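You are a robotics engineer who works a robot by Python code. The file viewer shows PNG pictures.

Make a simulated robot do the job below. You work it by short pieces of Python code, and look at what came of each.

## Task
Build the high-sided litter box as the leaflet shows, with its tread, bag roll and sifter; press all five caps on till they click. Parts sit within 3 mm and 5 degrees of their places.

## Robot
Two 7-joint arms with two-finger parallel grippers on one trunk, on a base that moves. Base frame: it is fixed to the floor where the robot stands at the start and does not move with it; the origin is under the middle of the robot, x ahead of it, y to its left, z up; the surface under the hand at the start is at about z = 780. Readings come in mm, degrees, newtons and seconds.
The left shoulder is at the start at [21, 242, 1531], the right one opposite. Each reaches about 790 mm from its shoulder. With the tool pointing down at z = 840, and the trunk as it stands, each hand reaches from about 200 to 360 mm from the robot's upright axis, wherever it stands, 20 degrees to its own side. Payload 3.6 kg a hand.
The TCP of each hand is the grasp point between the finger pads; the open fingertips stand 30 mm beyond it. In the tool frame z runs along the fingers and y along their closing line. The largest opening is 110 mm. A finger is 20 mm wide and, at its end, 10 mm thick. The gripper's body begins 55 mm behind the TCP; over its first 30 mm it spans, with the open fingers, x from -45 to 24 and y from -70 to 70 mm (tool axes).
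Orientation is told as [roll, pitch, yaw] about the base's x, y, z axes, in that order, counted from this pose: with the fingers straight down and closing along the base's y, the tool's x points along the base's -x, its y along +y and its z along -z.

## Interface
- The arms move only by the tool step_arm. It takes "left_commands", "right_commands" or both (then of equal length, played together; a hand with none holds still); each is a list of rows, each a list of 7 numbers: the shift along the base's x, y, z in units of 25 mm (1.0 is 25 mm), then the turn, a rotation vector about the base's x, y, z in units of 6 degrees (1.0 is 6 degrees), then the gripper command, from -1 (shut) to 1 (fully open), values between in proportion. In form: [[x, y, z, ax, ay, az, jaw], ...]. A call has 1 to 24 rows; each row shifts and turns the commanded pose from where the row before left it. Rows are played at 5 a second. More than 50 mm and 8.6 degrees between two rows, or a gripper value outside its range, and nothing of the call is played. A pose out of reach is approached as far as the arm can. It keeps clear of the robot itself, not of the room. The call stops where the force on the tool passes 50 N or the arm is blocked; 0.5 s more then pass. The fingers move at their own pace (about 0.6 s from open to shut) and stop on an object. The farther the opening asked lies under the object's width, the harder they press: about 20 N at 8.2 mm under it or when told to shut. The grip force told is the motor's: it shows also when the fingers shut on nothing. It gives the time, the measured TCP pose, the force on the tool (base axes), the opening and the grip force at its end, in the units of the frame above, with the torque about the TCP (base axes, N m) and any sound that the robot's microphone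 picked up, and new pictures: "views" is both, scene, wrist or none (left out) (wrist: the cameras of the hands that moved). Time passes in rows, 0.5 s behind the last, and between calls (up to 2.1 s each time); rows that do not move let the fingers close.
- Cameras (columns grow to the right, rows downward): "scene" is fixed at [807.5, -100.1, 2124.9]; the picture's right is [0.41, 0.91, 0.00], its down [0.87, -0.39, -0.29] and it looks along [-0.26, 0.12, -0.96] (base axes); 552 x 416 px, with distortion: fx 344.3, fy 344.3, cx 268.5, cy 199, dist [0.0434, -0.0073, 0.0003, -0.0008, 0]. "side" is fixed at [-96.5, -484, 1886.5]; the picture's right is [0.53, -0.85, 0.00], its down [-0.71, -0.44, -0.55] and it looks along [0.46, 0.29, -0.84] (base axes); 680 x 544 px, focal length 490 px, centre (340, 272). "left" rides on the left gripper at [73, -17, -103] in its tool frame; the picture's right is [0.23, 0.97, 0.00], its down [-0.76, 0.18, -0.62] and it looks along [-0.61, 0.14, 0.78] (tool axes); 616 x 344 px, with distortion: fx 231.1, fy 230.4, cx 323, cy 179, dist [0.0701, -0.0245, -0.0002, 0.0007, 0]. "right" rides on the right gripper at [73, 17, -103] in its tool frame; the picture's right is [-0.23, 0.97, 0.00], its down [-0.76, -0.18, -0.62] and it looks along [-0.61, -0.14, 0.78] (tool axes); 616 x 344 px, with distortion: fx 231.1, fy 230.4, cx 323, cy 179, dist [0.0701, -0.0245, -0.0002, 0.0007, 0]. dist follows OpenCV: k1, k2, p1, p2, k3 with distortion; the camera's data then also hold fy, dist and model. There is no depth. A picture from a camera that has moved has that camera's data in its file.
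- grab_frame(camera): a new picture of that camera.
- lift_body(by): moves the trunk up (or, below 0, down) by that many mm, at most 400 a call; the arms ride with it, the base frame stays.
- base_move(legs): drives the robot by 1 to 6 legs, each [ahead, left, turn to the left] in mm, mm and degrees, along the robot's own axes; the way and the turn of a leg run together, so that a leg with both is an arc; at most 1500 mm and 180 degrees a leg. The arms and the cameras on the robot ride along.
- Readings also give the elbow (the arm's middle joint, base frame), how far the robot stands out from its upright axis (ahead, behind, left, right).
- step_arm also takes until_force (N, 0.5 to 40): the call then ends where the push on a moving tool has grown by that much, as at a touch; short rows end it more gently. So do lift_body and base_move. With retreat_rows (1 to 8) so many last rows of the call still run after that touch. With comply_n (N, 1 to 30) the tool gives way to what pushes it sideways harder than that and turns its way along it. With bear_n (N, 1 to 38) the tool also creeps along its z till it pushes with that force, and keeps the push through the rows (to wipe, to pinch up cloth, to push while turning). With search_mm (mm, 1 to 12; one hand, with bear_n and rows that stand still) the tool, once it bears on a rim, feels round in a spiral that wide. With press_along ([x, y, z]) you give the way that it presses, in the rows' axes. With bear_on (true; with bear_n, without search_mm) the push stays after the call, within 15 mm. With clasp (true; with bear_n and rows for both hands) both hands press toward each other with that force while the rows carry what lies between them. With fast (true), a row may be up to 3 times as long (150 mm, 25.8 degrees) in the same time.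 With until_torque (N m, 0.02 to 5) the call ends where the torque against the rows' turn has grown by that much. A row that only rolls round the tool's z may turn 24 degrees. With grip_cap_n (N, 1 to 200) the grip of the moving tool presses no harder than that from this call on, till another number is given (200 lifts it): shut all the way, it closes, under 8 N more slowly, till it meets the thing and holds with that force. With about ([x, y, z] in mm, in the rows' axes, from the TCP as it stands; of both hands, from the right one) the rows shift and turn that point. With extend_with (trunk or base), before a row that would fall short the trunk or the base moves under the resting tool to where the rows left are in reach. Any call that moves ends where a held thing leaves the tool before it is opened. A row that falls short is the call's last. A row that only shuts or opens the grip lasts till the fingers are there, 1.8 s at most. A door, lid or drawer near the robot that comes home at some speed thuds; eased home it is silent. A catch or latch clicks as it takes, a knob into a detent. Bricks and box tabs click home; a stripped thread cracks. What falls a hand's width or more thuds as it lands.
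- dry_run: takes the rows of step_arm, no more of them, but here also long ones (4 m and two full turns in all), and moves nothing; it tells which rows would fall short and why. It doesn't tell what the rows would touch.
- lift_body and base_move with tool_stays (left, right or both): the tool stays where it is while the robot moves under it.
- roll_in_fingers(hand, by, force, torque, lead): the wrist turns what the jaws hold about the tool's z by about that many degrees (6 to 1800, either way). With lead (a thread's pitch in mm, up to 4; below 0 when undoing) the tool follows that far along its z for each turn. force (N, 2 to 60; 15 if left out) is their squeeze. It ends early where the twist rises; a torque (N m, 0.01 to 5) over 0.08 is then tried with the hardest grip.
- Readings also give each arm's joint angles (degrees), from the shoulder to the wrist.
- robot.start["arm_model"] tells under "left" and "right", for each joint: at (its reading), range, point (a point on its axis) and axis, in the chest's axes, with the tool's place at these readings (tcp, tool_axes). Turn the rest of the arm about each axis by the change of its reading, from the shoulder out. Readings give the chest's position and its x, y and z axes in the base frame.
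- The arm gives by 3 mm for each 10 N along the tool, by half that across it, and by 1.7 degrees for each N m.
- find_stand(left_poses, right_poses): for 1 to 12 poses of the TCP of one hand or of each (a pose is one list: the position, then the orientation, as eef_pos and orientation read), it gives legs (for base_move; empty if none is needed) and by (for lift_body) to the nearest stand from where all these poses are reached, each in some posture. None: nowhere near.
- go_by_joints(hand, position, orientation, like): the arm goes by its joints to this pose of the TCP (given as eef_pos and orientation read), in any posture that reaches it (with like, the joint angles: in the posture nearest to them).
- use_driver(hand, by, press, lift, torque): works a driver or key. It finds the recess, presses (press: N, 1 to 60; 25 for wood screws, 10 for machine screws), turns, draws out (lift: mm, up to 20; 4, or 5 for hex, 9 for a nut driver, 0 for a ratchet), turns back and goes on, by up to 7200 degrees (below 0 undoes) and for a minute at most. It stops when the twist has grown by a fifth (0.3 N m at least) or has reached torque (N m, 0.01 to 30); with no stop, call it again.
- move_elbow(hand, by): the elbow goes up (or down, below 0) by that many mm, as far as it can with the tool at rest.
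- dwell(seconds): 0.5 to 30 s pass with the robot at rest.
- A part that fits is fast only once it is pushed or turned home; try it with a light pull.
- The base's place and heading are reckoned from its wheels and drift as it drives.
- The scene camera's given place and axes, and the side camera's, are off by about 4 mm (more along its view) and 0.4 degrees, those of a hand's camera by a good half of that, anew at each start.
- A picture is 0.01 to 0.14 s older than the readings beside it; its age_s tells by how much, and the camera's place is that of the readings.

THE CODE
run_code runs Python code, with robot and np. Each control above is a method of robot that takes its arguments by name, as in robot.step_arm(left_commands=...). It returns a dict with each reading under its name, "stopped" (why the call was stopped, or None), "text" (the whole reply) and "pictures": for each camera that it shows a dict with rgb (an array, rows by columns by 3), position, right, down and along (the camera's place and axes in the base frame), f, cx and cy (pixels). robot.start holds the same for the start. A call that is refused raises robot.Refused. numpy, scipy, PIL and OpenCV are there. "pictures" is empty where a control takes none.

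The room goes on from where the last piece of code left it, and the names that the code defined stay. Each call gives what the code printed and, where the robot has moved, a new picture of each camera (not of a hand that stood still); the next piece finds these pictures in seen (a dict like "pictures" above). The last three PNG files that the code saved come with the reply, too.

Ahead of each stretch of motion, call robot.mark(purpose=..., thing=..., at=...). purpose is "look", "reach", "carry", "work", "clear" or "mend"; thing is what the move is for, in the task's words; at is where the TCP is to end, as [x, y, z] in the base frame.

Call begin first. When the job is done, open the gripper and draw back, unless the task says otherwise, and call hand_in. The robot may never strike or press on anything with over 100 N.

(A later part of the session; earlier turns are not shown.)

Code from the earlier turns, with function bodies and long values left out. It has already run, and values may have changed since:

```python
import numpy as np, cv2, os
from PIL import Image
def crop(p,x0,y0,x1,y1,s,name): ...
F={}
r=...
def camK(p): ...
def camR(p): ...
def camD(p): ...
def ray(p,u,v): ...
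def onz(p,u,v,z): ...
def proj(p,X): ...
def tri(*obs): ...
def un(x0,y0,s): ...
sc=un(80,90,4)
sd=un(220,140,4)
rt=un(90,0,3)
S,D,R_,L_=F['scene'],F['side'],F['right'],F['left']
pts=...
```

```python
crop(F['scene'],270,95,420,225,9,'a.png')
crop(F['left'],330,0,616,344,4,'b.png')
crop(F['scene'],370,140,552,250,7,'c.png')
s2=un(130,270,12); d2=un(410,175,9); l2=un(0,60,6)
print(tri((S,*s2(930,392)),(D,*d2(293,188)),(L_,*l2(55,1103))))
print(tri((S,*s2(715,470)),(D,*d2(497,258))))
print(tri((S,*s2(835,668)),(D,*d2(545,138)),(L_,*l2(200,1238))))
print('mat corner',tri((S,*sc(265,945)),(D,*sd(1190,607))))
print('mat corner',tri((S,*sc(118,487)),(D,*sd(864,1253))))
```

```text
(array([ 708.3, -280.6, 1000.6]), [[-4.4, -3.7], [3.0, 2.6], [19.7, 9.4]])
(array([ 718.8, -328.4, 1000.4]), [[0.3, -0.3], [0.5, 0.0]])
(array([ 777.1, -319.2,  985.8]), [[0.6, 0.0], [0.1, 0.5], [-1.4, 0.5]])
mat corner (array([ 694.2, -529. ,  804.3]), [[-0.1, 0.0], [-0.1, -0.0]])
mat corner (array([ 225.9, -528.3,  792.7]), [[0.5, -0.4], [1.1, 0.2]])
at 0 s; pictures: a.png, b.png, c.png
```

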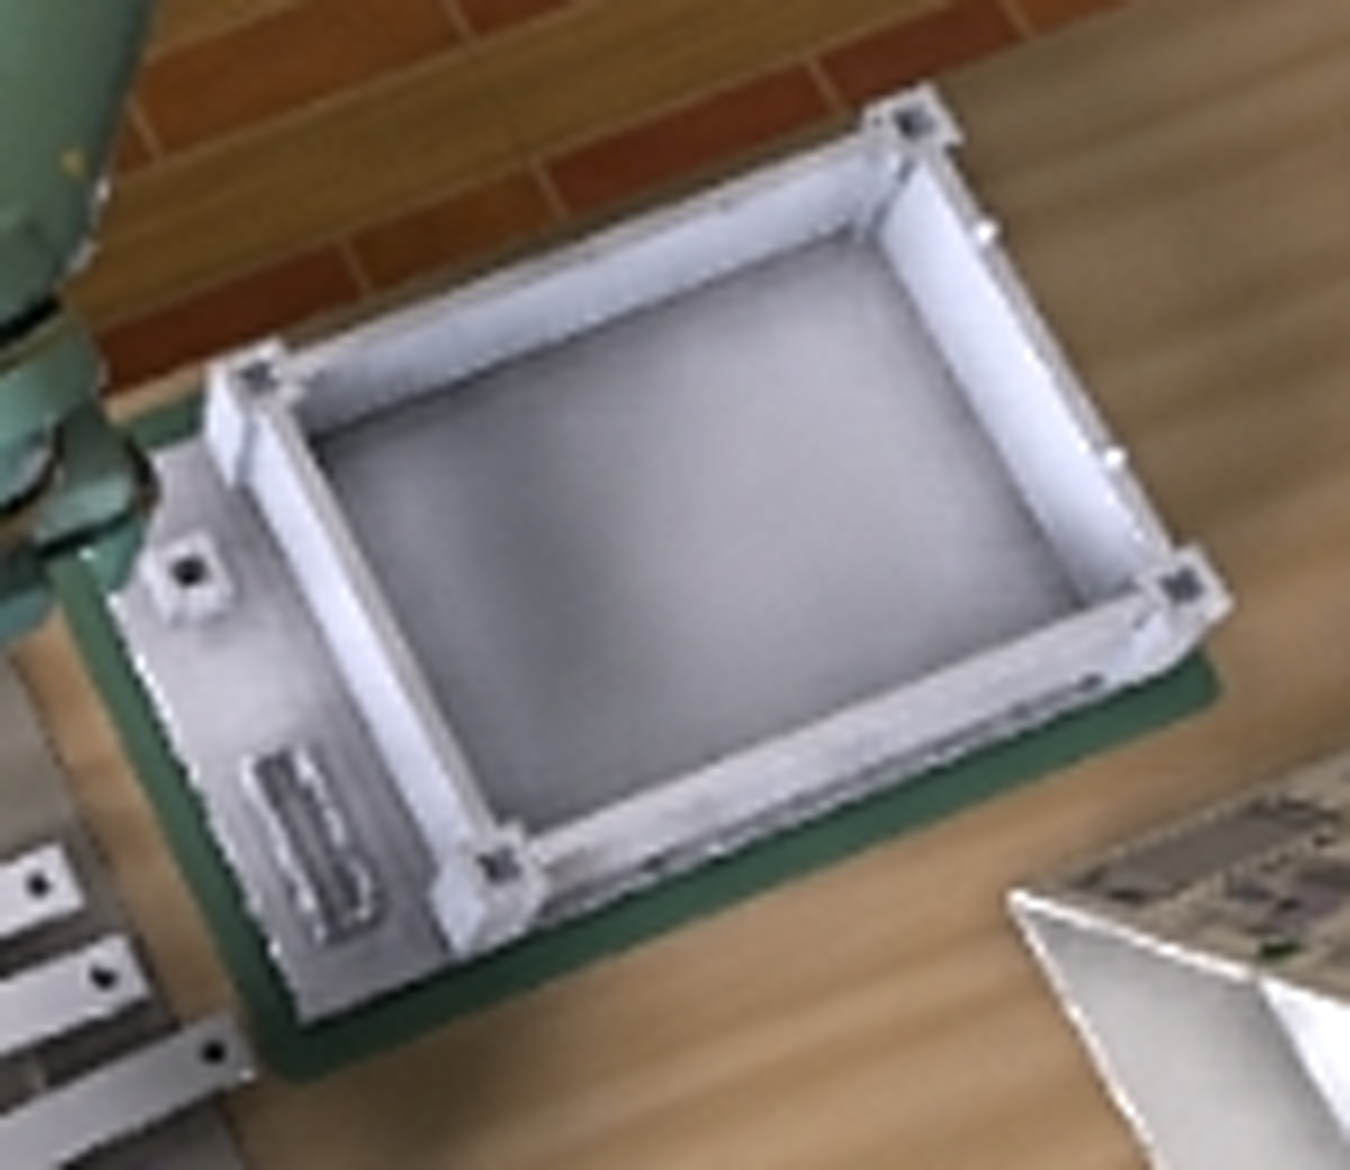

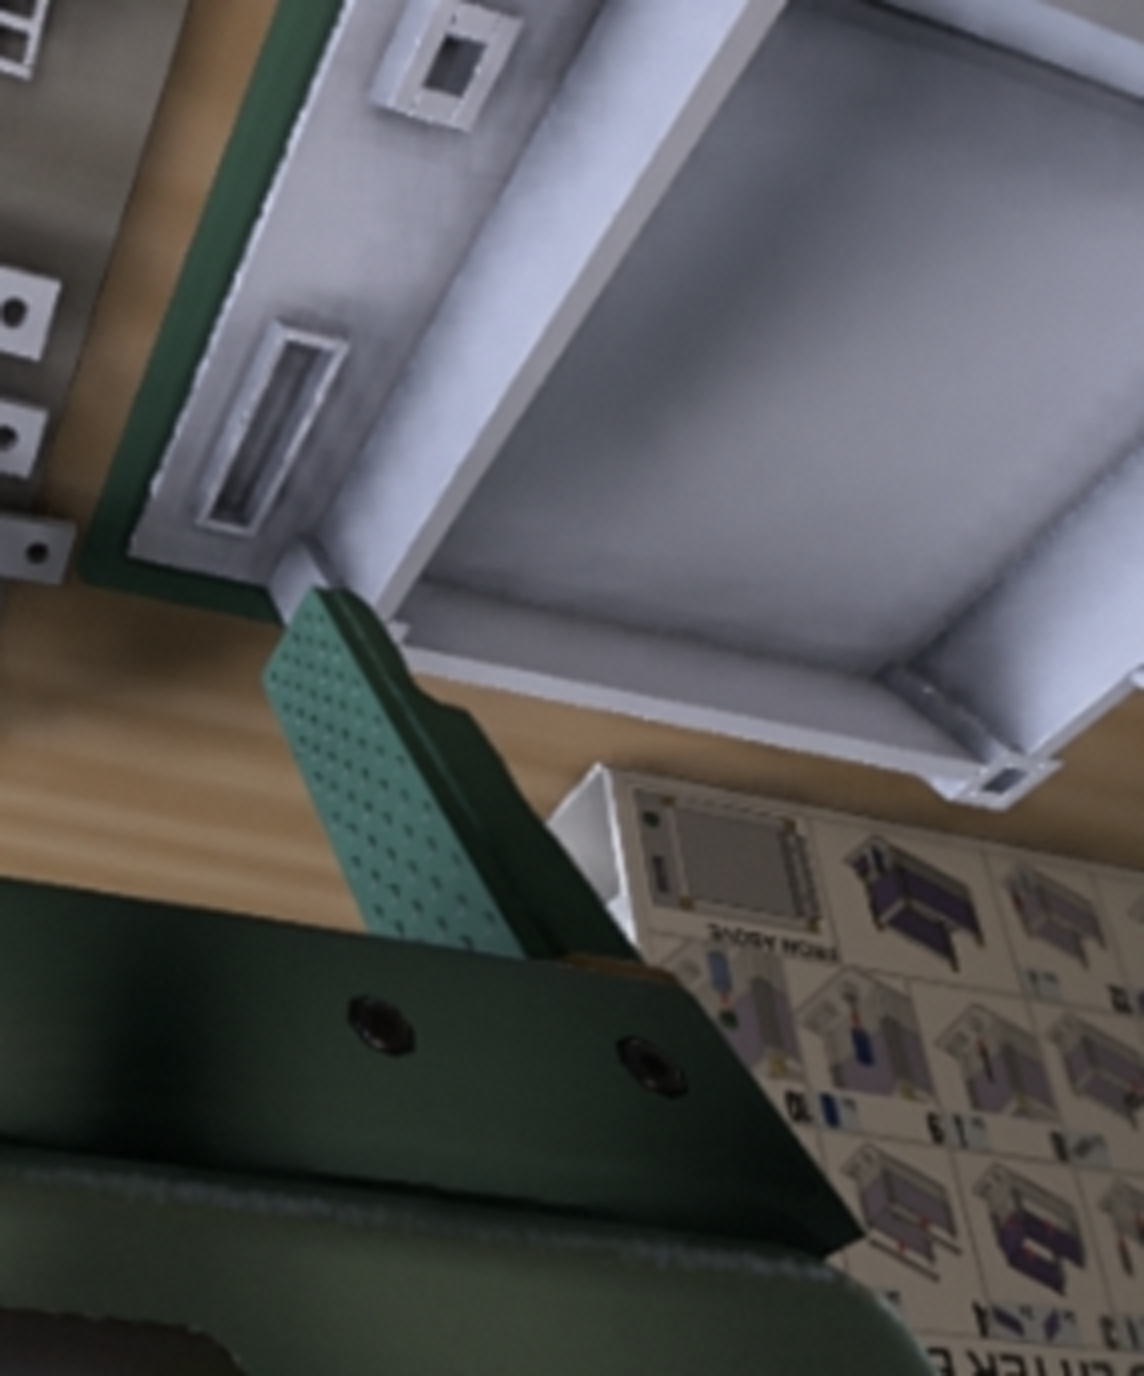

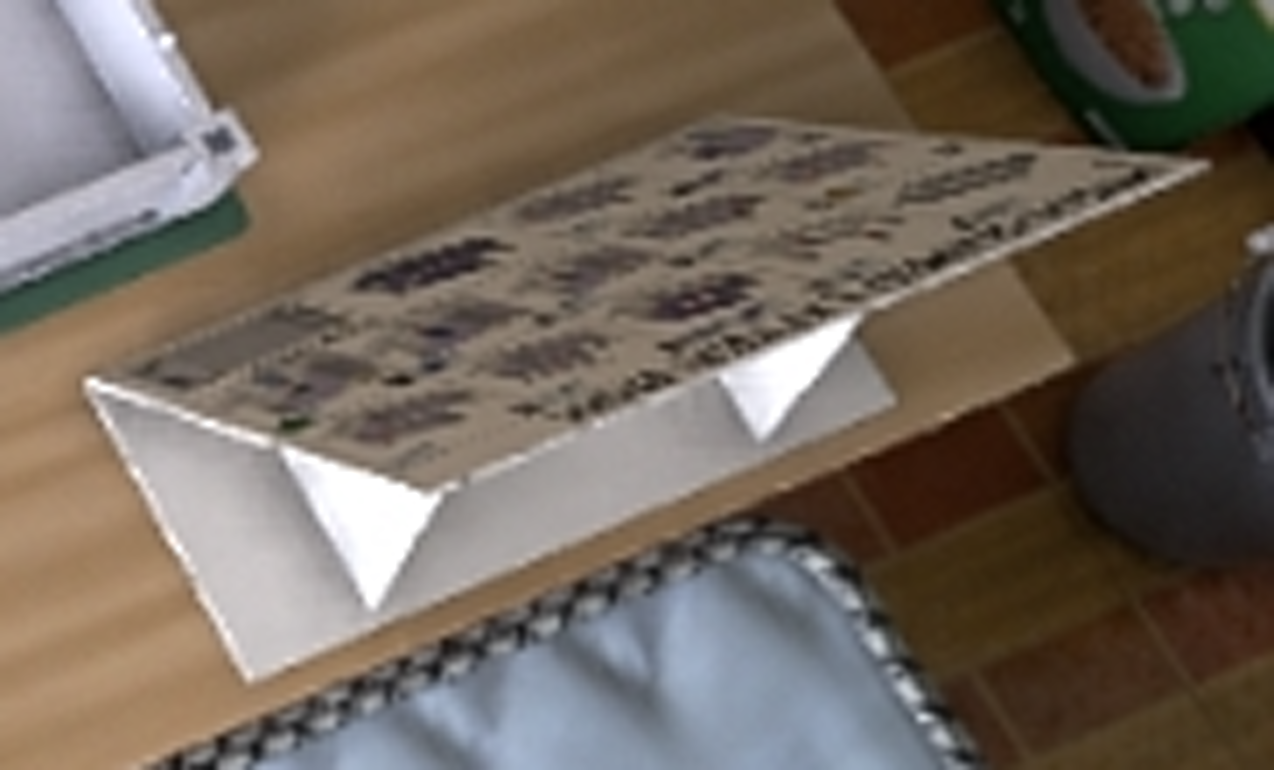

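```python
s3=un(270,95,9); l3=un(330,0,4); s4=un(370,140,7); d4=un(80,10,7)
print('leaf TL',tri((S,*s4(1210,162)),(D,*d4(150,93))))
print('leaf TR',tri((S,*s4(440,490)),(D,*d4(876,400))))
print('leaf BL',tri((S,*s4(715,115)),(D,*d4(135,765))))
print('leaf BR',tri((S,*s4(88,381)),(L_,*l3(600,767))))
print('spindle sock',tri((S,*s3(188,572)),(L_,*l3(455,65))))
print('far left sock',tri((S,*s3(1182,586)),(L_,*l3(1003,780))))
print('tray corner',tri((S,*s3(300,1022)),(L_,*l3(128,555)),(D,*sd(158,330))))
for n,uv in dict(NR=(258,375),NL=(912,121),FL=(1182,586),FR=(497,864),pegN=(985,231),pegF=(1113,458)).items():
    print(n,onz(S,*s3(*uv),870))
print(robot.find_stand.__doc__)
import inspect
print([a for a in dir(robot) if not a.startswith('_')])
```

```text
leaf TL (array([ 766.6,  920.4, 1038.8]), [[0.3, -0.4], [0.5, 0.3]])
leaf TR (array([ 759.4,  500.2, 1043.6]), [[-0.3, 0.4], [-0.6, -0.2]])
leaf BL (array([614.3, 920.5, 779.2]), [[-0.0, 0.0], [-0.1, -0.0]])
leaf BR (array([609.2, 496.3, 781. ]), [[-0.3, 0.6], [1.5, -0.0]])
spindle sock (array([323.9, 215.4, 814.7]), [[-0.4, 0.6], [2.5, -0.6]])
far left sock (array([525.1, 603.4, 854.3]), [[-0.1, 0.4], [1.1, -0.1]])
tray corner (array([531.1, 175.4, 796.2]), [[-0.0, -0.2], [0.5, 0.6], [0.4, 0.4]])
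NR [269.43954425 273.88473382 870.        ]
NL [277.57079042 601.1473958  870.        ]
FL [527.4564159  595.79606448 870.        ]
FR [518.78243278 266.83176336 870.        ]
pegN [340.55367471 603.67581543 870.        ]
pegF [462.00324708 599.46382558 870.        ]
None
['Refused', 'start']
at 0 s; pictures: none, as the robot has not moved
```

```python
def fs(l=None,r=None):
    kw={}
    if l: kw['left_poses']=l
    if r: kw['right_poses']=r
    try:
        o=robot.find_stand(**kw); print(o['text']); return o
    except robot.Refused as e: print('ref',e)
o=fs(l=[[568,710,1020,0,-41,0]]); print(o.keys())
fs(l=[[270,270,1000,0,0,0],[277,600,1000,0,0,0],[527,596,1000,0,0,0],[519,267,1000,0,0,0]])
fs(r=[[720,-328,950,0,0,0],[777,-319,950,0,0,0]])
fs(r=[[777,-319,950,0,0,0]])
fs(r=[[777,-319,950,0,-45,0]])
fs(r=[[777,-319,950,0,-90,0]])
fs(r=[[720,-328,950,0,0,0],[777,-319,950,0,0,0],[519,267,1000,0,0,0]])
fs(l=[[720,-328,950,0,0,0],[777,-319,950,0,0,0],[519,267,1000,0,0,0]])
fs(r=[[340,-520,810,0,0,0]])
fs(l=[[600,0,900,0,0,90],[527,430,1000,0,0,90]])
```

```text
legs: [[75.0, 75.0, 0.0]]
by: -400.0
dict_keys(['stopped', 'text', 'legs', 'by', 'pictures'])
legs: [[0.0, 150.0, 0.0]]
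by: -500.0
legs: [[75.0, -75.0, 0.0], [0.0, 0.0, 30.0]]
by: -400.0
legs: [[75.0, -150.0, 0.0], [0.0, 0.0, 60.0]]
by: -300.0
legs: [[75.0, 0.0, 0.0]]
by: -400.0
legs: []
by: -500.0
legs: [[75.0, -75.0, 0.0], [0.0, 0.0, 60.0]]
by: -400.0
legs: [[75.0, -150.0, 0.0], [0.0, 0.0, -60.0]]
by: -400.0
legs: []
by: -300.0
legs: [[75.0, -75.0, 0.0]]
by: -400.0
at 0 s; pictures: scene, side
```

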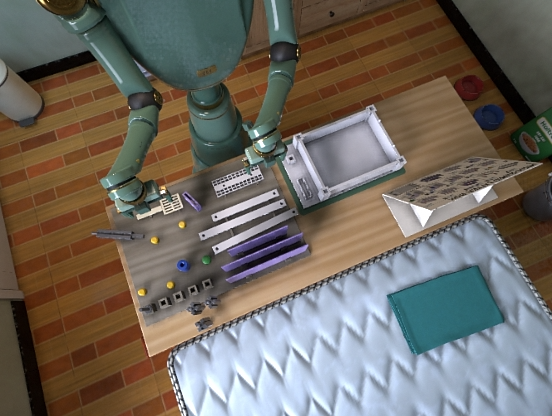

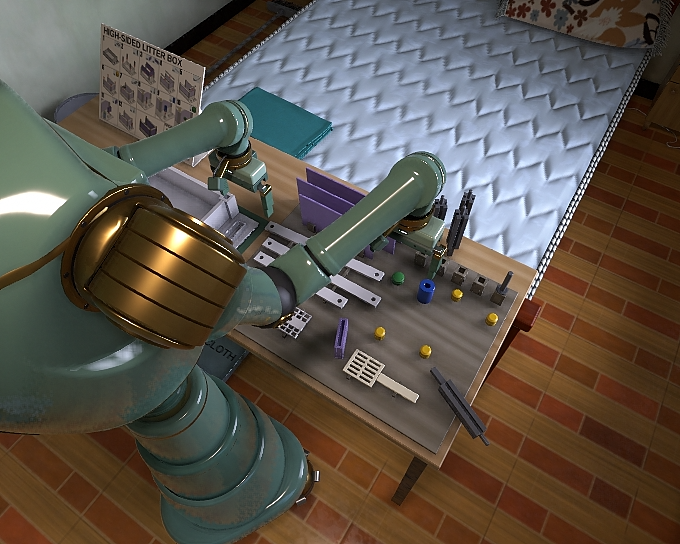

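```python
im=D['rgb'].copy()
im=(255*(im/255.)**0.6).astype(np.uint8)
s=3
c=cv2.resize(im[240:544,60:460],None,fx=s,fy=s,interpolation=cv2.INTER_CUBIC)
def dr(c,p,X,x0,y0,s,col,closed=False,th=1):
    uv=proj(p,X); uv=((uv-[x0,y0]+.5)*s-.5)
    cv2.polylines(c,[np.round(uv*16).astype(np.int32)],closed,col,th,cv2.LINE_AA,4)
def circ(x,y,z,r,n=48):
    a=np.linspace(0,2*np.pi,n); return np.c_[x+r*np.cos(a),y+r*np.sin(a),np.full(n,z)]
dr(c,D,circ(0,0,0,290),60,240,s,(255,0,0))
dr(c,D,circ(0,0,780,120),60,240,s,(255,255,0))
dr(c,D,circ(0,0,1080,80),60,240,s,(0,255,255))
Image.fromarray(c).save('a.png')
for z in (0,100,200): print(z,onz(D,225,355,z),onz(D,240,368,z),onz(D,225,392,z),onz(D,203,345,z))
print('leg',onz(D,398,503,0))
print('table corners',onz(D,440,468,780),onz(D,535,267,780),onz(S,106,205,780),onz(S,445,76,780),onz(S,523,191,780),onz(S,149,356,780))
im=(255*(S['rgb']/255.)**0.7).astype(np.uint8)
c=cv2.resize(im[0:200,100:380],None,fx=4,fy=4,interpolation=cv2.INTER_CUBIC)
dr(c,S,circ(0,0,0,290),100,0,4,(255,0,0))
dr(c,S,circ(0,0,780,120),100,0,4,(255,255,0))
dr(c,S,circ(0,0,1080,80),100,0,4,(0,255,255))
Image.fromarray(c).save('b.png')
```

```text
0 [351.32703975 354.56625446   0.        ] [339.01288172 266.32334659   0.        ] [227.97257217 254.1300789    0.        ] [337.93835425 461.59040999   0.        ]
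100 [327.58852718 310.11535308 100.        ] [315.9271207  226.55004436 100.        ] [210.77285989 215.00312004 100.        ] [314.90955201 411.46634903 100.        ]
200 [303.8500146  265.66445171 200.        ] [292.84135968 186.77674213 200.        ] [193.57314761 175.87616118 200.        ] [291.88074977 361.34228807 200.        ]
leg [ 234.57232338 -518.40091624    0.        ]
table corners [ 205.46369177 -548.18067842  780.        ] [ 811.16593625 -543.6945468   780.        ] [ 190.38480263 -538.21954675  780.        ] [ 235.27247298 1030.69254114  780.        ] [ 827.18604234 1017.0489953   780.        ] [ 791.76807111 -557.11986315  780.        ]
at 0 s; pictures: a.png, b.png
```

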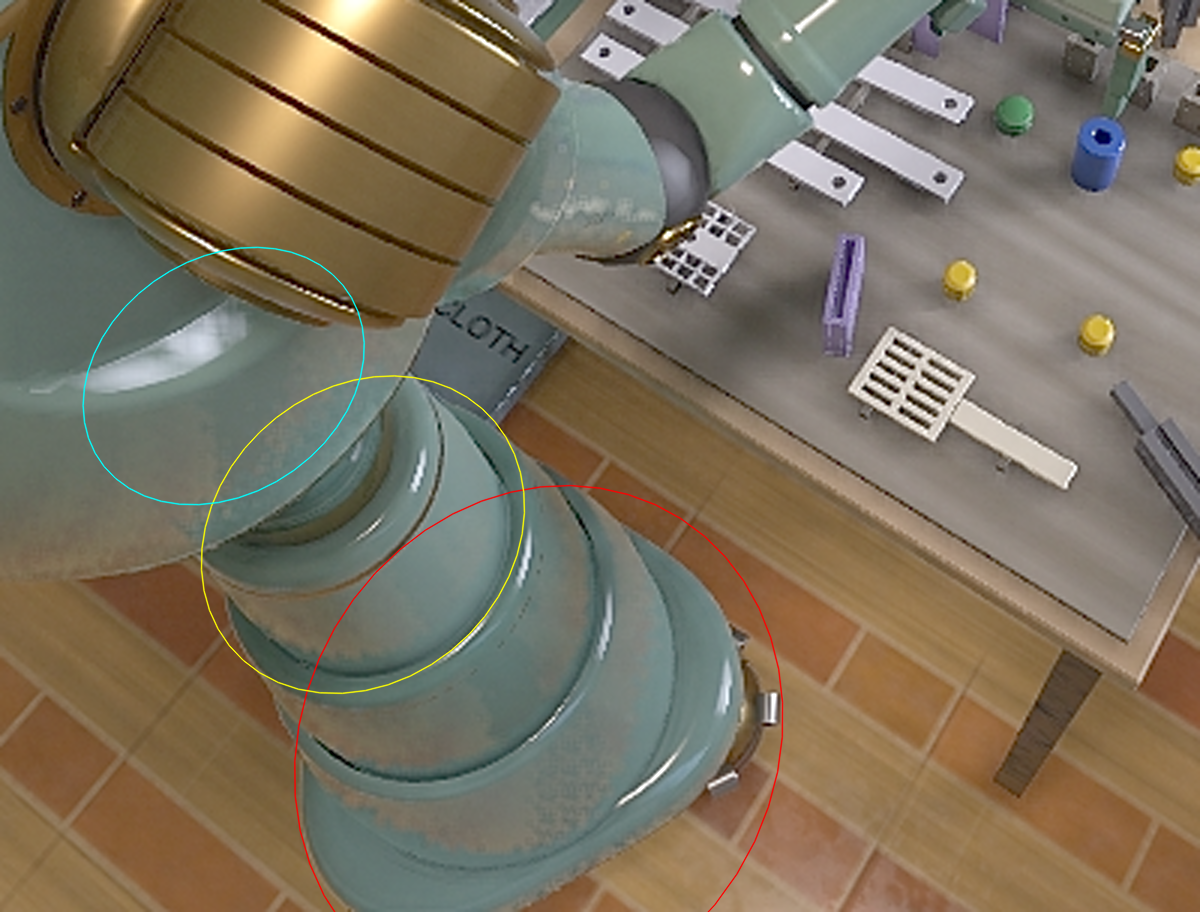

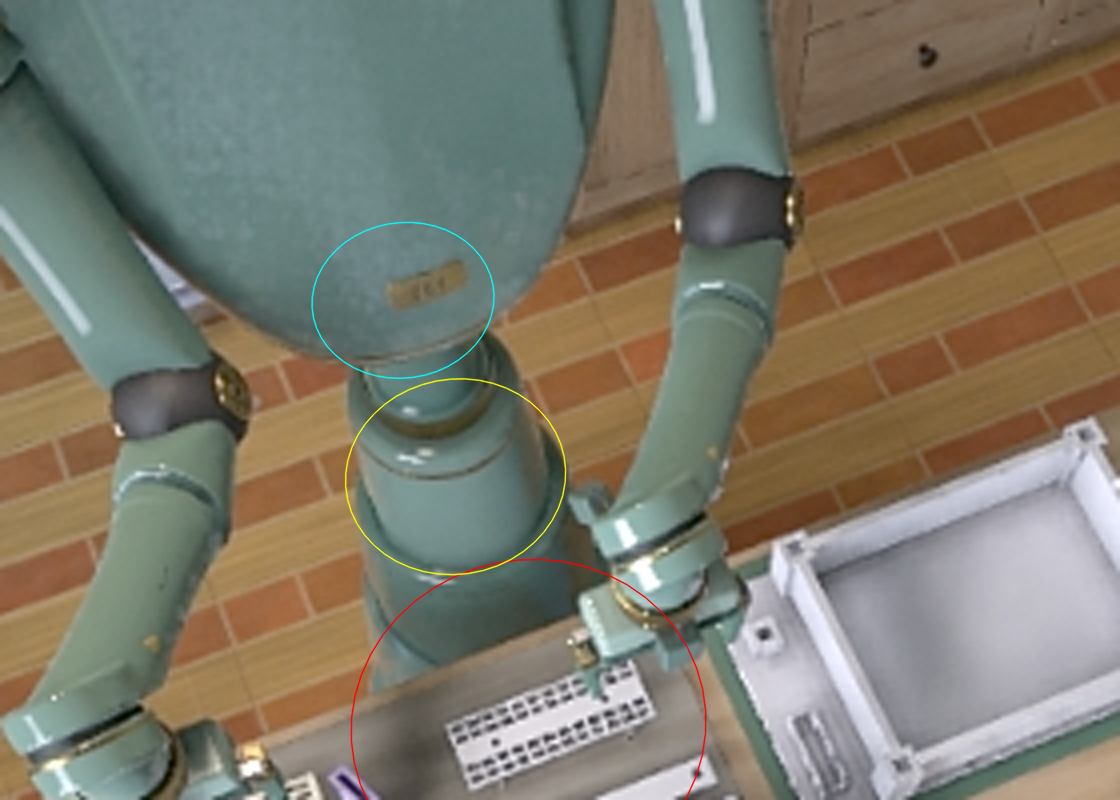

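```python
def avg(cam,n=6):
    ps=[robot.grab_frame(camera=cam)['pictures'][cam] for _ in range(n)]
    p=dict(ps[-1]); p['rgb']=np.clip(np.mean([q['rgb'].astype(float) for q in ps],0)+.5,0,255).astype(np.uint8); return p
D=avg('side',8); S=avg('scene',8); L_=avg('left',8); R_=avg('right',8)
S0,D0,L0,R0=S,D,L_,R_
im=(255*(D['rgb']/255.)**0.55).astype(np.uint8)
s=9;x0,y0=185,320
c=cv2.resize(im[y0:y0+100,x0:x0+100],None,fx=s,fy=s,interpolation=cv2.INTER_CUBIC)
for x in range(150,451,50): dr(c,D,[[x,150,0],[x,600,0]],x0,y0,s,(255,0,0) if x==250 else (255,255,0))
for y in range(150,601,50): dr(c,D,[[150,y,0],[450,y,0]],x0,y0,s,(255,0,0) if y==250 else (0,255,255))
Image.fromarray(c).save('a.png')
for z in (0,50,100): print(onz(D,60+770/3,240+708/3,z),onz(D,60+722/3,240+782/3,z),onz(D,60+740/3,240+637/3,z))
```

```text
[ 158.25826941 -226.48779466    0.        ] [  60.28362916 -223.45592268    0.        ] [ 207.57371833 -149.70607969    0.        ]
[ 151.50612869 -233.312926     50.        ] [  56.12821889 -230.36141108   50.        ] [ 199.51451562 -158.5662419    50.        ]
[ 144.75398797 -240.13805733  100.        ] [  51.97280863 -237.26689948  100.        ] [ 191.45531291 -167.42640411  100.        ]
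at 0 s; pictures: a.png
```

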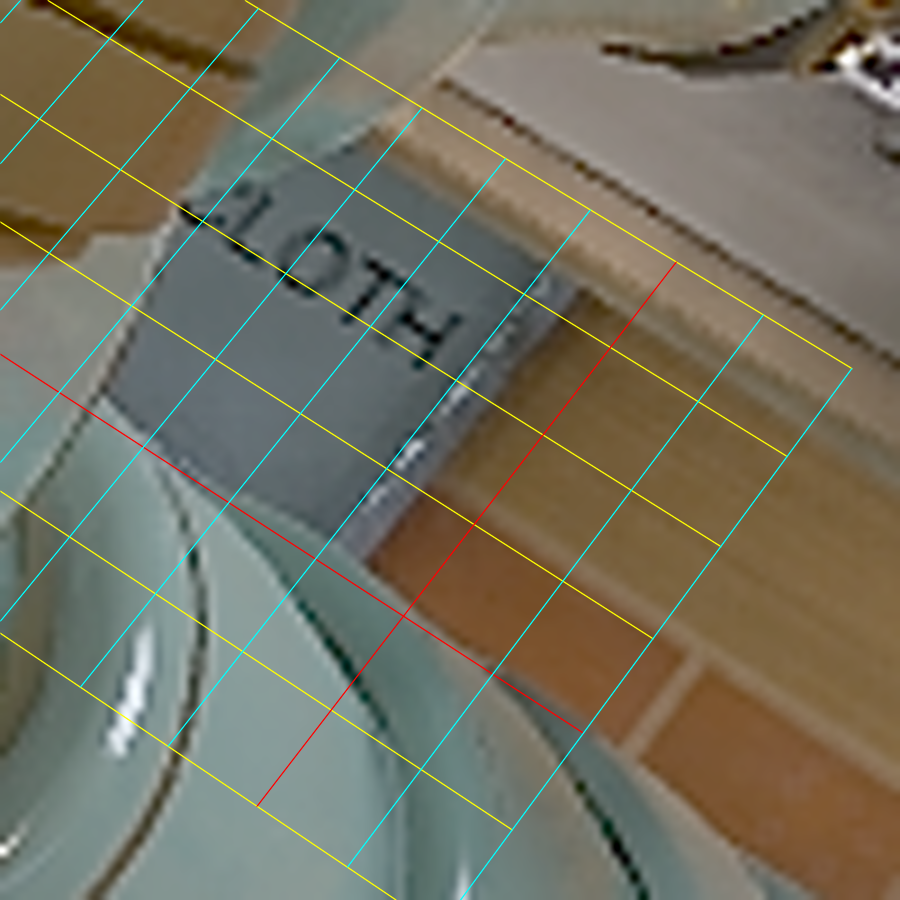

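```python
from scipy.spatial.transform import Rotation as Rot, Slerp
from scipy.optimize import least_squares
np.set_printoptions(precision=2,suppress=True,linewidth=160)
RD=np.diag([-1.,1,-1])
def Rof(rpy): return Rot.from_euler('xyz',rpy,degrees=True).as_matrix()@RD
def rpyof(R): return Rot.from_matrix(R@RD).as_euler('xyz',degrees=True)
def Rz(a): return Rot.from_euler('z',a,degrees=True).as_matrix()
def Rv(ax,a): ax=np.array(ax,float); return Rot.from_rotvec(ax/np.linalg.norm(ax)*np.radians(a)).as_matrix()
ST=dict(robot.start); JAW={'left':1.0,'right':1.0}
def upd(o):
    for k,v in o.items():
        if k!='pictures': ST[k]=v
    return o
def pose(h): return np.array(ST[h+'_eef_pos'],float),Rof(ST[h+'_orientation'])
def jaw_of(mm): return float(np.clip(mm/55.-1,-1,1))
def show(o,h=None):
    s='t=%.1f stop=%s base=%s chestz=%.0f'%(o['t'],o['stopped'],o.get('robot x, y, heading'),o['chest position'][2])
    for a in ([h] if h else ['left','right']):
        s+='\n %s p=%s rpy=%s F=%s T=%s open=%s grip=%s q=%s elb=%s'%(a,o[a+'_eef_pos'],o[a+'_orientation'],o[a+'_contact_force'],o[a+'_wrist_torque'],o[a+'_opening'],o[a+'_finger_force'],np.round(o[a+'_joint angles']).astype(int).tolist(),np.round(o[a+'_elbow']).astype(int).tolist())
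    known=set(robot.start.keys())
    ex={k:v for k,v in o.items() if k not in known}
    if ex: s+='\n extra '+str(ex)
    print(s)
def plan(p0,R0,j0,wps,v=40.,w=7.5,blend=30.,ease=True,nmin=1):
    """wps: list of (p,R,jaw); returns rows along a corner-rounded path"""
    Ps=[np.array(p0,float)];Rs=[R0];Js=[j0]
    for p,R,j in wps:
        Ps.append(Ps[-1] if p is None else np.array(p,float));Rs.append(Rs[-1] if R is None else R);Js.append(Js[-1] if j is None else j)
    T=[0]
    for i in range(1,len(Ps)):
        T.append(T[-1]+max(np.linalg.norm(Ps[i]-Ps[i-1])/v,np.degrees(Rot.from_matrix(Rs[i]@Rs[i-1].T).magnitude())/w,1e-3))
    T=np.array(T);Ps=np.array(Ps); sl=Slerp(T,Rot.from_matrix(np.array(Rs)))
    lin=lambda t:np.array([np.interp(t,T,Ps[:,k]) for k in range(3)])
    def pos(t):
        for i in range(1,len(T)-1):
            b=min(blend/v,(T[i]-T[i-1])/2,(T[i+1]-T[i])/2)
            if b>0 and abs(t-T[i])<b:
                u=(t-T[i]+b)/(2*b); return (1-u)**2*lin(T[i]-b)+2*u*(1-u)*Ps[i]+u*u*lin(T[i]+b)
        return lin(t)
    n=max(int(np.ceil(T[-1]+(1.6 if ease and T[-1]>1 else 0))),nmin)
    wt=np.ones(n)
    if ease and n>=3:
        wt[0]=.55; wt[-1]=.3
        if n>=4: wt[-2]=.7
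    ts=np.r_[0,np.cumsum(wt)]/wt.sum()*T[-1]; ts[-1]=T[-1]; ts=np.clip(ts,0,T[-1])
    rows=[];pp=Ps[0];RR=Rs[0];tr=[]
    for t in ts[1:]:
        p=pos(t);R=sl(t).as_matrix()
        rows.append([*((p-pp)/25),*(np.degrees(Rot.from_matrix(R@RR.T).as_rotvec())/6),float(np.interp(t,T,Js))]);pp,RR=p,R;tr.append((p,R))
    return [[float(x) for x in r] for r in rows],tr
def move(h,wps,v=40.,w=7.5,blend=30.,ease=True,nmin=1,hold=0,quiet=False,**kw):
    p0,R0=pose(h)
    rows,tr=plan(p0,R0,JAW[h],wps,v,w,blend,ease,nmin)
    rows+= [[0,0,0,0,0,0,rows[-1][6]]]*hold
    k=int(np.ceil(len(rows)/24)); m=int(np.ceil(len(rows)/k))
    for i in range(0,len(rows),m):
        o=upd(robot.step_arm(**{h+'_commands':rows[i:i+m]},**kw)); JAW[h]=rows[min(i+m,len(rows))-1][6]
        if o['stopped']: break
    if not quiet or o['stopped']: show(o,h)
    return o
def dry(h,wps,v=40.,w=7.5,frm=None):
    p0,R0=pose(h)
    rows,tr=plan(p0,R0,JAW[h],wps,v,w)
    while len(rows)>24:
        v*=1.15;w*=1.15; rows,tr=plan(p0,R0,JAW[h],wps,v,w)
    o=robot.dry_run(**{h+'_commands':rows}); print(len(rows),o['text']); return o
AM=robot.start['arm_model']
def fk(h,q):
    m=AM[h];R=np.eye(3);t=np.zeros(3);pts=[]
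    for i in range(7):
        a=np.array(m['axis'][i]);c=np.array(m['point'][i]);pts.append(R@c+t)
        Ri=Rot.from_rotvec(a/np.linalg.norm(a)*np.radians(q[i]-m['at'][i])).as_matrix()
        t=t+R@(c-Ri@c);R=R@Ri
    return R@np.array(m['tcp'])+t,R@np.array(m['tool_axes']).T,np.array(pts)
def ik(h,p,R,stand,q0=None,wq=0.02):
    x,y,th,z=stand;C=Rz(th);c=np.array([x,y,z]);pl=C.T@(np.array(p)-c);Rl=C.T@R
    rg=np.array(AM[h]['range']);q0=np.clip(np.array(ST[h+'_joint angles'] if q0 is None else q0,float),rg[:,0]+3.01,rg[:,1]-3.01)
    def f(q):
        a,b,_=fk(h,q);return np.r_[a-pl,np.degrees(Rot.from_matrix(b@Rl.T).as_rotvec())*3,wq*(q-q0)]
    s=least_squares(f,q0,bounds=(rg[:,0]+3,rg[:,1]-3),max_nfev=60);a,b,pts=fk(h,s.x)
    return s.x,np.linalg.norm(s.fun[:6]),pts@C.T+c
def emu(p,R,stand):
    """pose as seen from another stand, expressed for the present stand"""
    x,y,th,z=stand;bx,by,bt=ST['robot x, y, heading'];bz=ST['chest position'][2]
    M=Rz(bt-th);return M@(np.array(p,float)-[x,y,z])+[bx,by,bz],M@R
for x in (60,90,120): 
    o,d=ray(S,190,89); print(o+d*(x-o[0])/d[0])
stand=(0,80,0,1290)
Rl=Rof([0,-41,10])
dry('left',[(*emu([405,148,1096],Rof([0,0,0]),stand),None),(*emu([400,400,1060],Rof([0,0,0]),stand),None),(*emu([555,680,1030],Rl,stand),None)])
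print(ik('left',[555,680,1030],Rl,stand)[:2])
```

```text
[  60.    -55.57 1105.61]
[  90.    -57.36 1146.52]
[ 120.    -59.14 1187.43]
23 every row is in reach
(array([ 35.41,  46.69,  -2.69,  61.66,  66.46, -73.27,  10.5 ]), np.float64(0.026353098057332255))
at 0 s; pictures: scene, side
```

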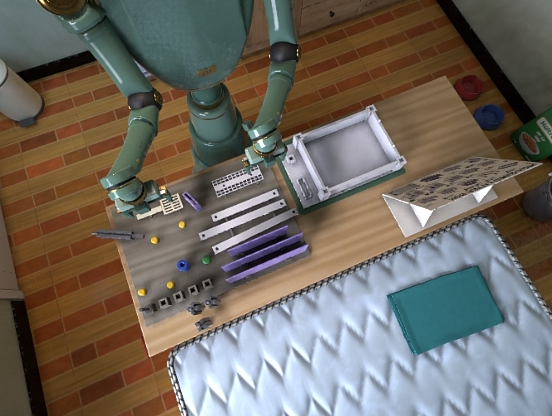

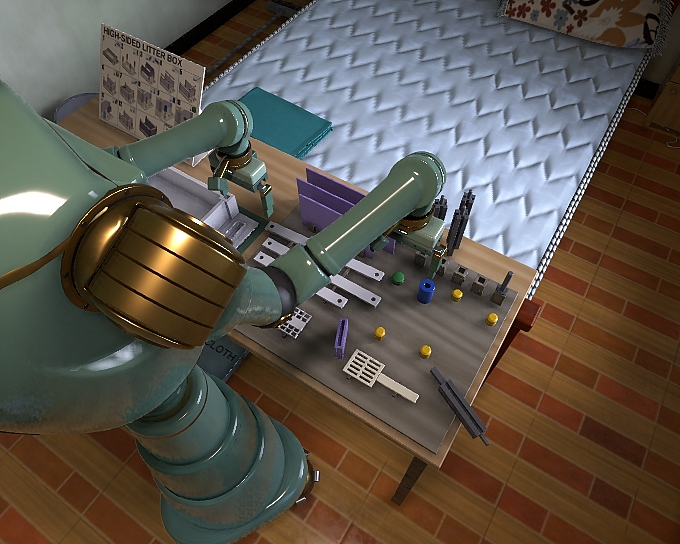

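```python
stand=(-2.3,0,0.2,1270)
def sim_dry(h,wps,stand):
    return dry(h,[(*emu(p,R,stand),None) for p,R in wps])
for p,rpy in (([500,690,1010],[0,-41,15]),([490,680,1010],[0,-41,15]),([510,650,1010],[0,-41,20])):
    sim_dry('left',[([405,68,1096],Rof([0,0,0])),([400,400,1040],Rof([0,0,0])),(p,Rof(rpy))],stand)
    Rr=Rof(rpy);print('cam',np.array(p)+Rr@[73,-17,-103])
sim_dry('right',[([412,-308,1148],Rof([0,0,0]))],stand)
sim_dry('right',[([412,-308,1090],Rof([0,0,0]))],stand)
```

```text
22 every row is in reach
cam [ 385.91  641.83 1039.84]
24 every row is in reach
cam [ 375.91  631.83 1039.84]
24 every row is in reach
cam [ 400.54  592.07 1039.84]
9 right hand would fall short: row 5, 6, 7, 8, 9 (row 5: joint 5, 6 at its end (1 is at the shoulder); short by 18.0 mm and 0.0 degrees; another posture of the arm reaches the last pose; with extend_with the robot looks for a place from which the rows are in reach)
7 right hand would fall short: row 5, 6, 7 (row 5: joint 5, 6 at its end (1 is at the shoulder); short by 26.0 mm and 0.0 degrees; another posture of the arm reaches the last pose; with extend_with the robot looks for a place from which the rows are in reach)
at 0 s; pictures: scene, side
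```

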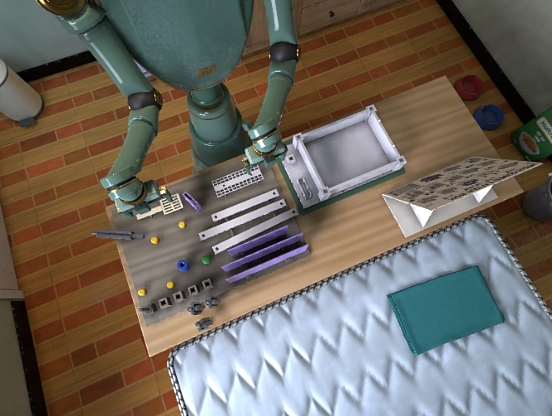

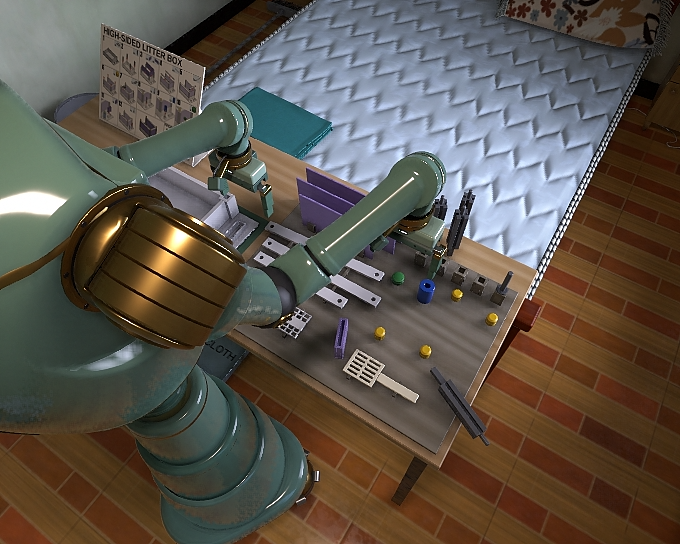

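```python
stand=(-2.3,0,0.2,1290)
sim_dry('left',[([405,68,1096],Rof([0,0,0])),([300,280,1000],Rof([0,0,0]))],stand)
sim_dry('left',[([405,68,1096],Rof([0,0,0])),([300,280,1000],Rof([0,0,0])),([300,540,1000],Rof([0,0,0])),([510,690,1020],Rof([0,-41,12]))],stand)
seen_none=None
```

```text
15 every row is in reach
24 every row is in reach
at 0 s; pictures: scene, side
```

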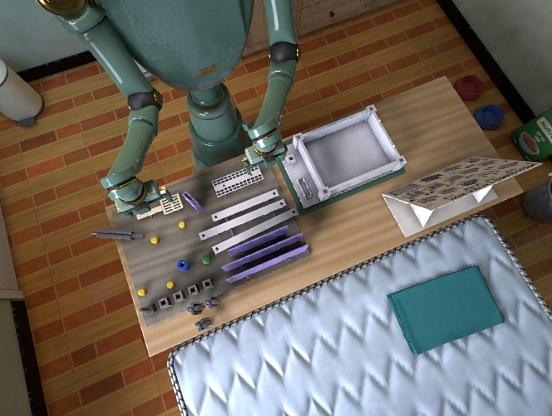

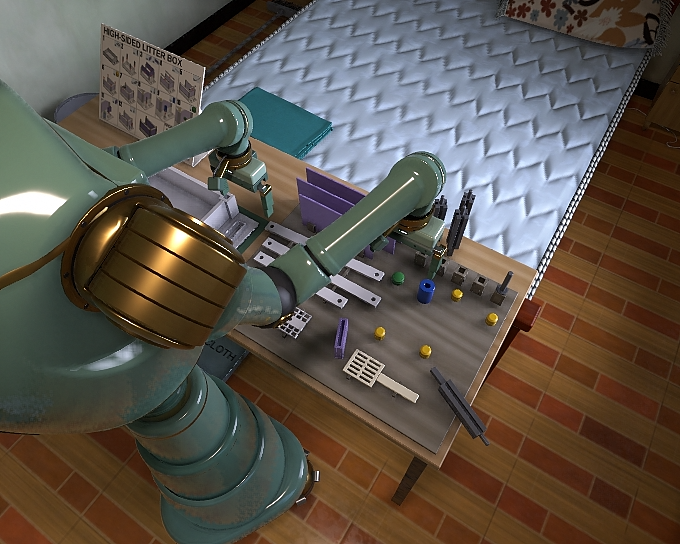

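```python
robot.mark(purpose='look',thing='the leaflet',at=[510,690,1020])
o=upd(robot.lift_body(by=-230,tool_stays='left')); show(o)
V={}
V['L1']=avg('left',3); V['R1']=avg('right',3)
o=move('left',[([300,280,1000],Rof([0,0,0]),None)])
V['L2']=avg('left',4)
o=move('left',[([300,540,1000],Rof([0,0,0]),None)])
V['L3']=avg('left',4)
crop(V['L2'],0,0,616,230,2.5,'a.png');crop(V['L3'],0,0,616,230,2.5,'b.png')
```

```text
t=4.2 stop=None base=[-2.3, -0.0, 0.2] chestz=1300
 left p=[405.0, 68.7, 1096.4] rpy=[0.0, 0.0, 0.1] F=[-0.8, 0.0, 0.3] T=[0.01, -0.02, 0.03] open=110.0 grip=0.2 q=[66, 19, -60, 108, 136, -155, 143] elb=[319, 318, 1175]
 right p=[413.1, -308.4, 918.9] rpy=[0.1, 0.0, 0.0] F=[-0.2, -0.9, 0.3] T=[0.02, -0.02, 0.03] open=110.1 grip=0.1 q=[21, -9, 21, 103, 98, 154, 90] elb=[163, -202, 1015]
t=6.2 stop=None base=[-2.3, -0.0, 0.2] chestz=1300
 left p=[300.4, 280.9, 999.9] rpy=[0.0, 0.0, 0.1] F=[-0.1, -0.4, 0.0] T=[0.03, 0.02, -0.02] open=110.0 grip=0.1 q=[28, 63, -41, 136, 105, -121, 100] elb=[129, 512, 1165]
 extra {"left joints allow a turn about the tool's z of": [290.0, -70.0]}
t=8.4 stop=None base=[-2.3, -0.0, 0.2] chestz=1300
 left p=[299.1, 538.8, 1001.1] rpy=[-0.1, 0.0, 0.1] F=[-0.1, -0.1, -0.3] T=[0.02, 0.02, -0.02] open=110.0 grip=0.1 q=[7, 104, -38, 106, 113, -64, 26] elb=[63, 548, 1356]
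 extra {"left joints allow a turn about the tool's z of": [200.0, -190.0]}
at 8 s; pictures: scene, right, left, side, a.png, b.png
```

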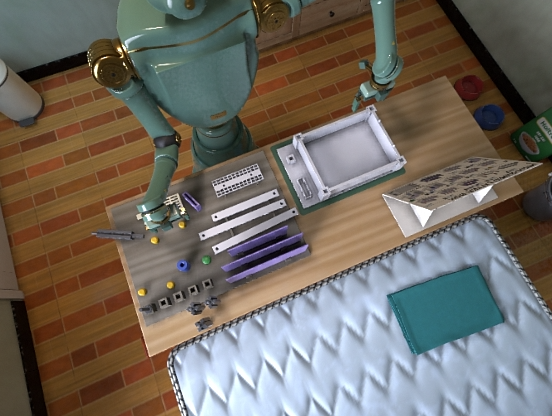

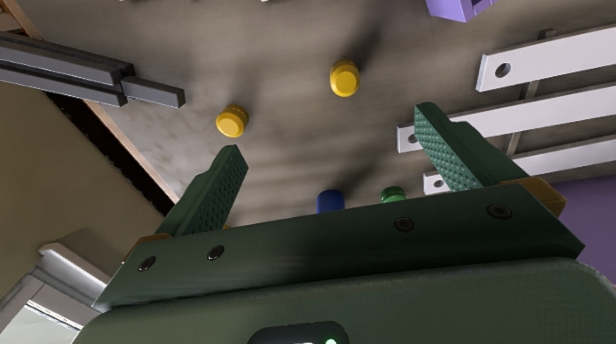

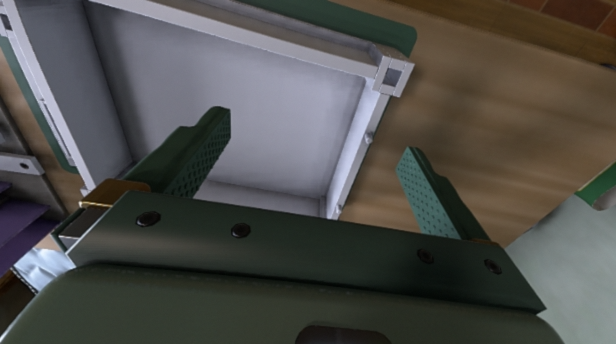

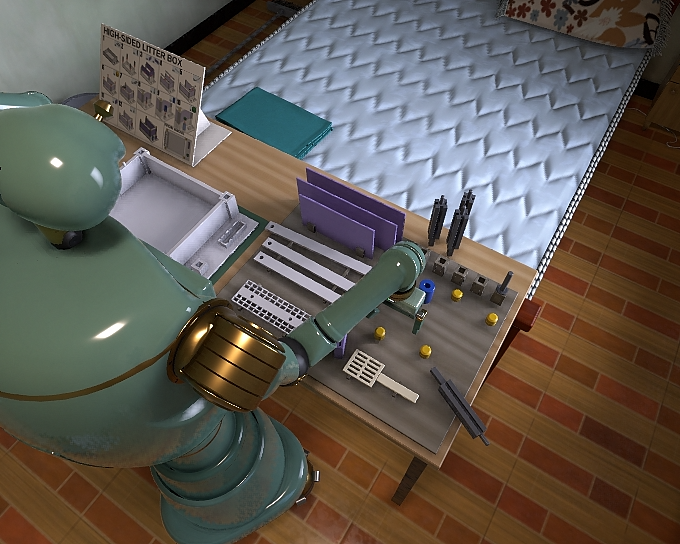

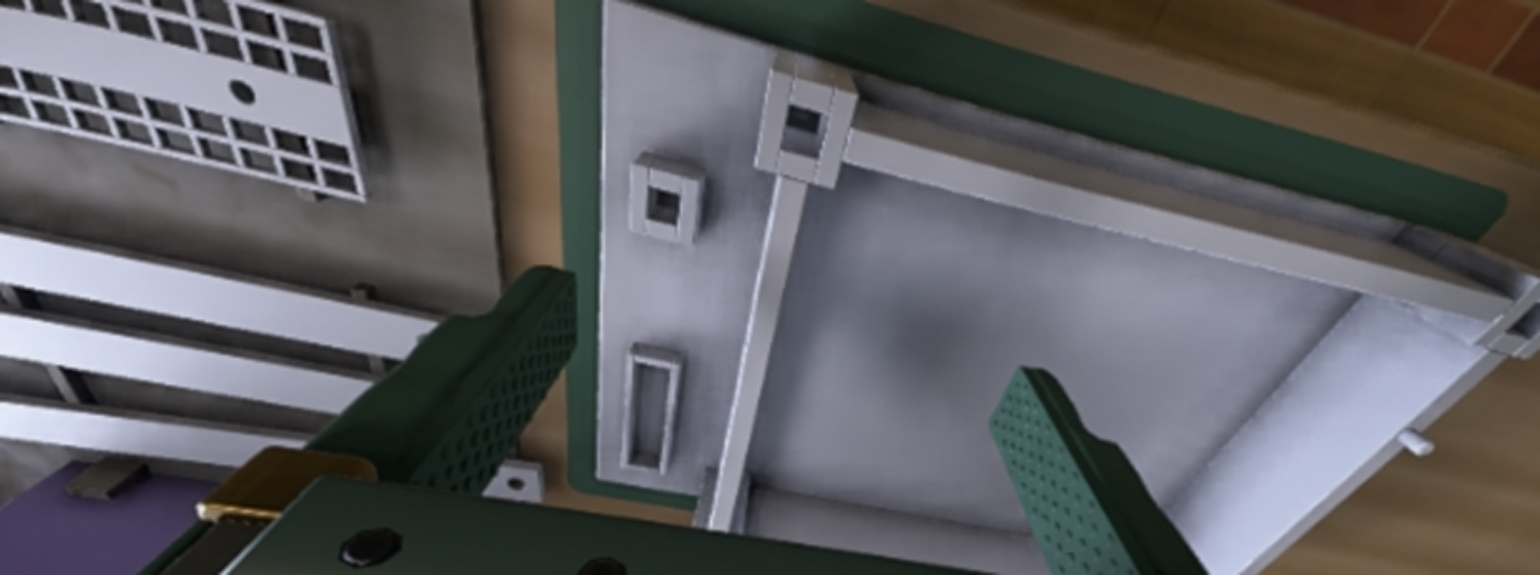

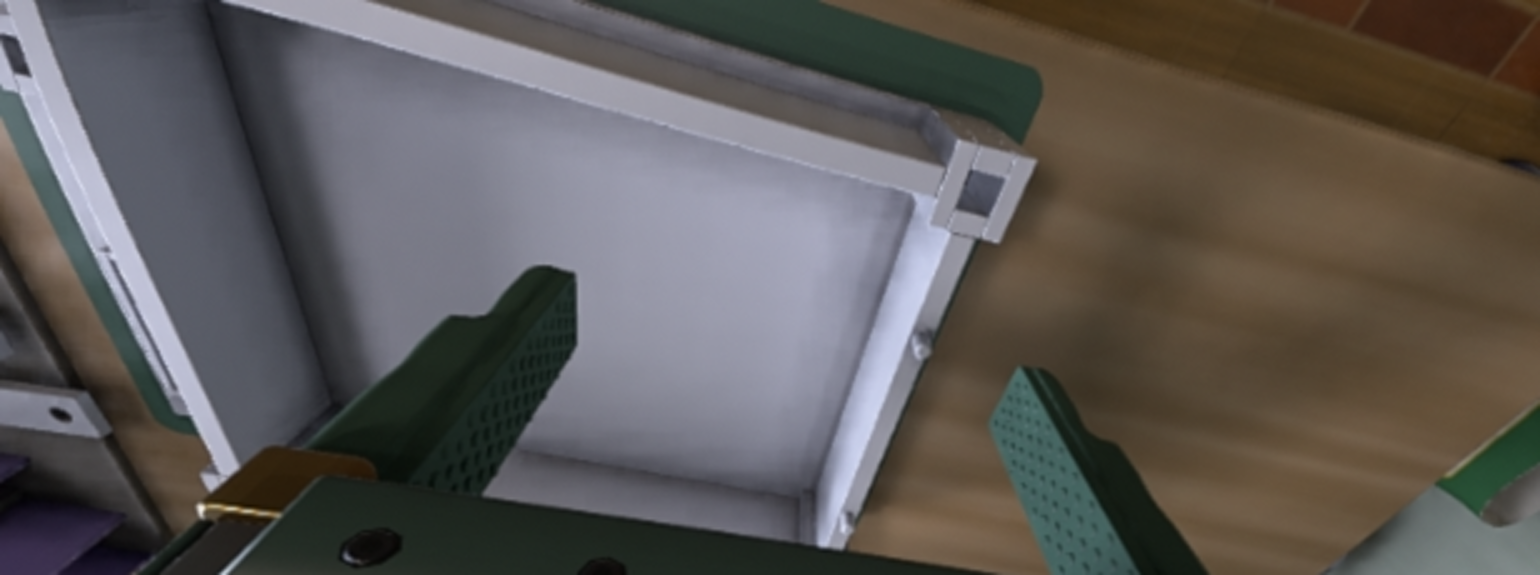

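```python
V['S3']=avg('scene',4);V['D3']=avg('side',4)
wp=[([510,690,1020],Rof([0,-41,12]),None)]
o=dry('left',wp)
if 'every row' in o['text']:
    o=move('left',wp)
    V['L4']=avg('left',8)
TL=np.array([764,920,1038.]);TR=np.array([759,500,1038.]);BL=np.array([614,920,781.])
def rect(p,s=3.5):
    W,H=int(440*s),int(317*s)
    u,v=np.meshgrid((np.arange(W)/s-10)/420,(np.arange(H)/s-10)/297)
    X=TL+u[...,None]*(TR-TL)+v[...,None]*(BL-TL)
    uv=proj(p,X.reshape(-1,3)).reshape(H,W,2).astype(np.float32)
    im=cv2.remap(p['rgb'],uv[...,0],uv[...,1],cv2.INTER_LANCZOS4)
    return np.clip(im*(235/np.percentile(im,90)),0,255).astype(np.uint8)
Image.fromarray(rect(V['L4'])).save('a.png')
```

```text
9 every row is in reach
t=10.8 stop=None base=[-2.3, -0.0, 0.2] chestz=1300
 left p=[510.8, 691.2, 1020.4] rpy=[0.4, -41.0, 11.7] F=[0.1, -0.2, -0.5] T=[0.0, 0.0, 0.02] open=110.0 grip=0.0 q=[35, 65, -22, 53, 92, -55, -3] elb=[139, 520, 1192]
 extra {"left joints allow a turn about the tool's z of": [170.0, -170.0]}
at 11 s; pictures: scene, left, side, a.png
```

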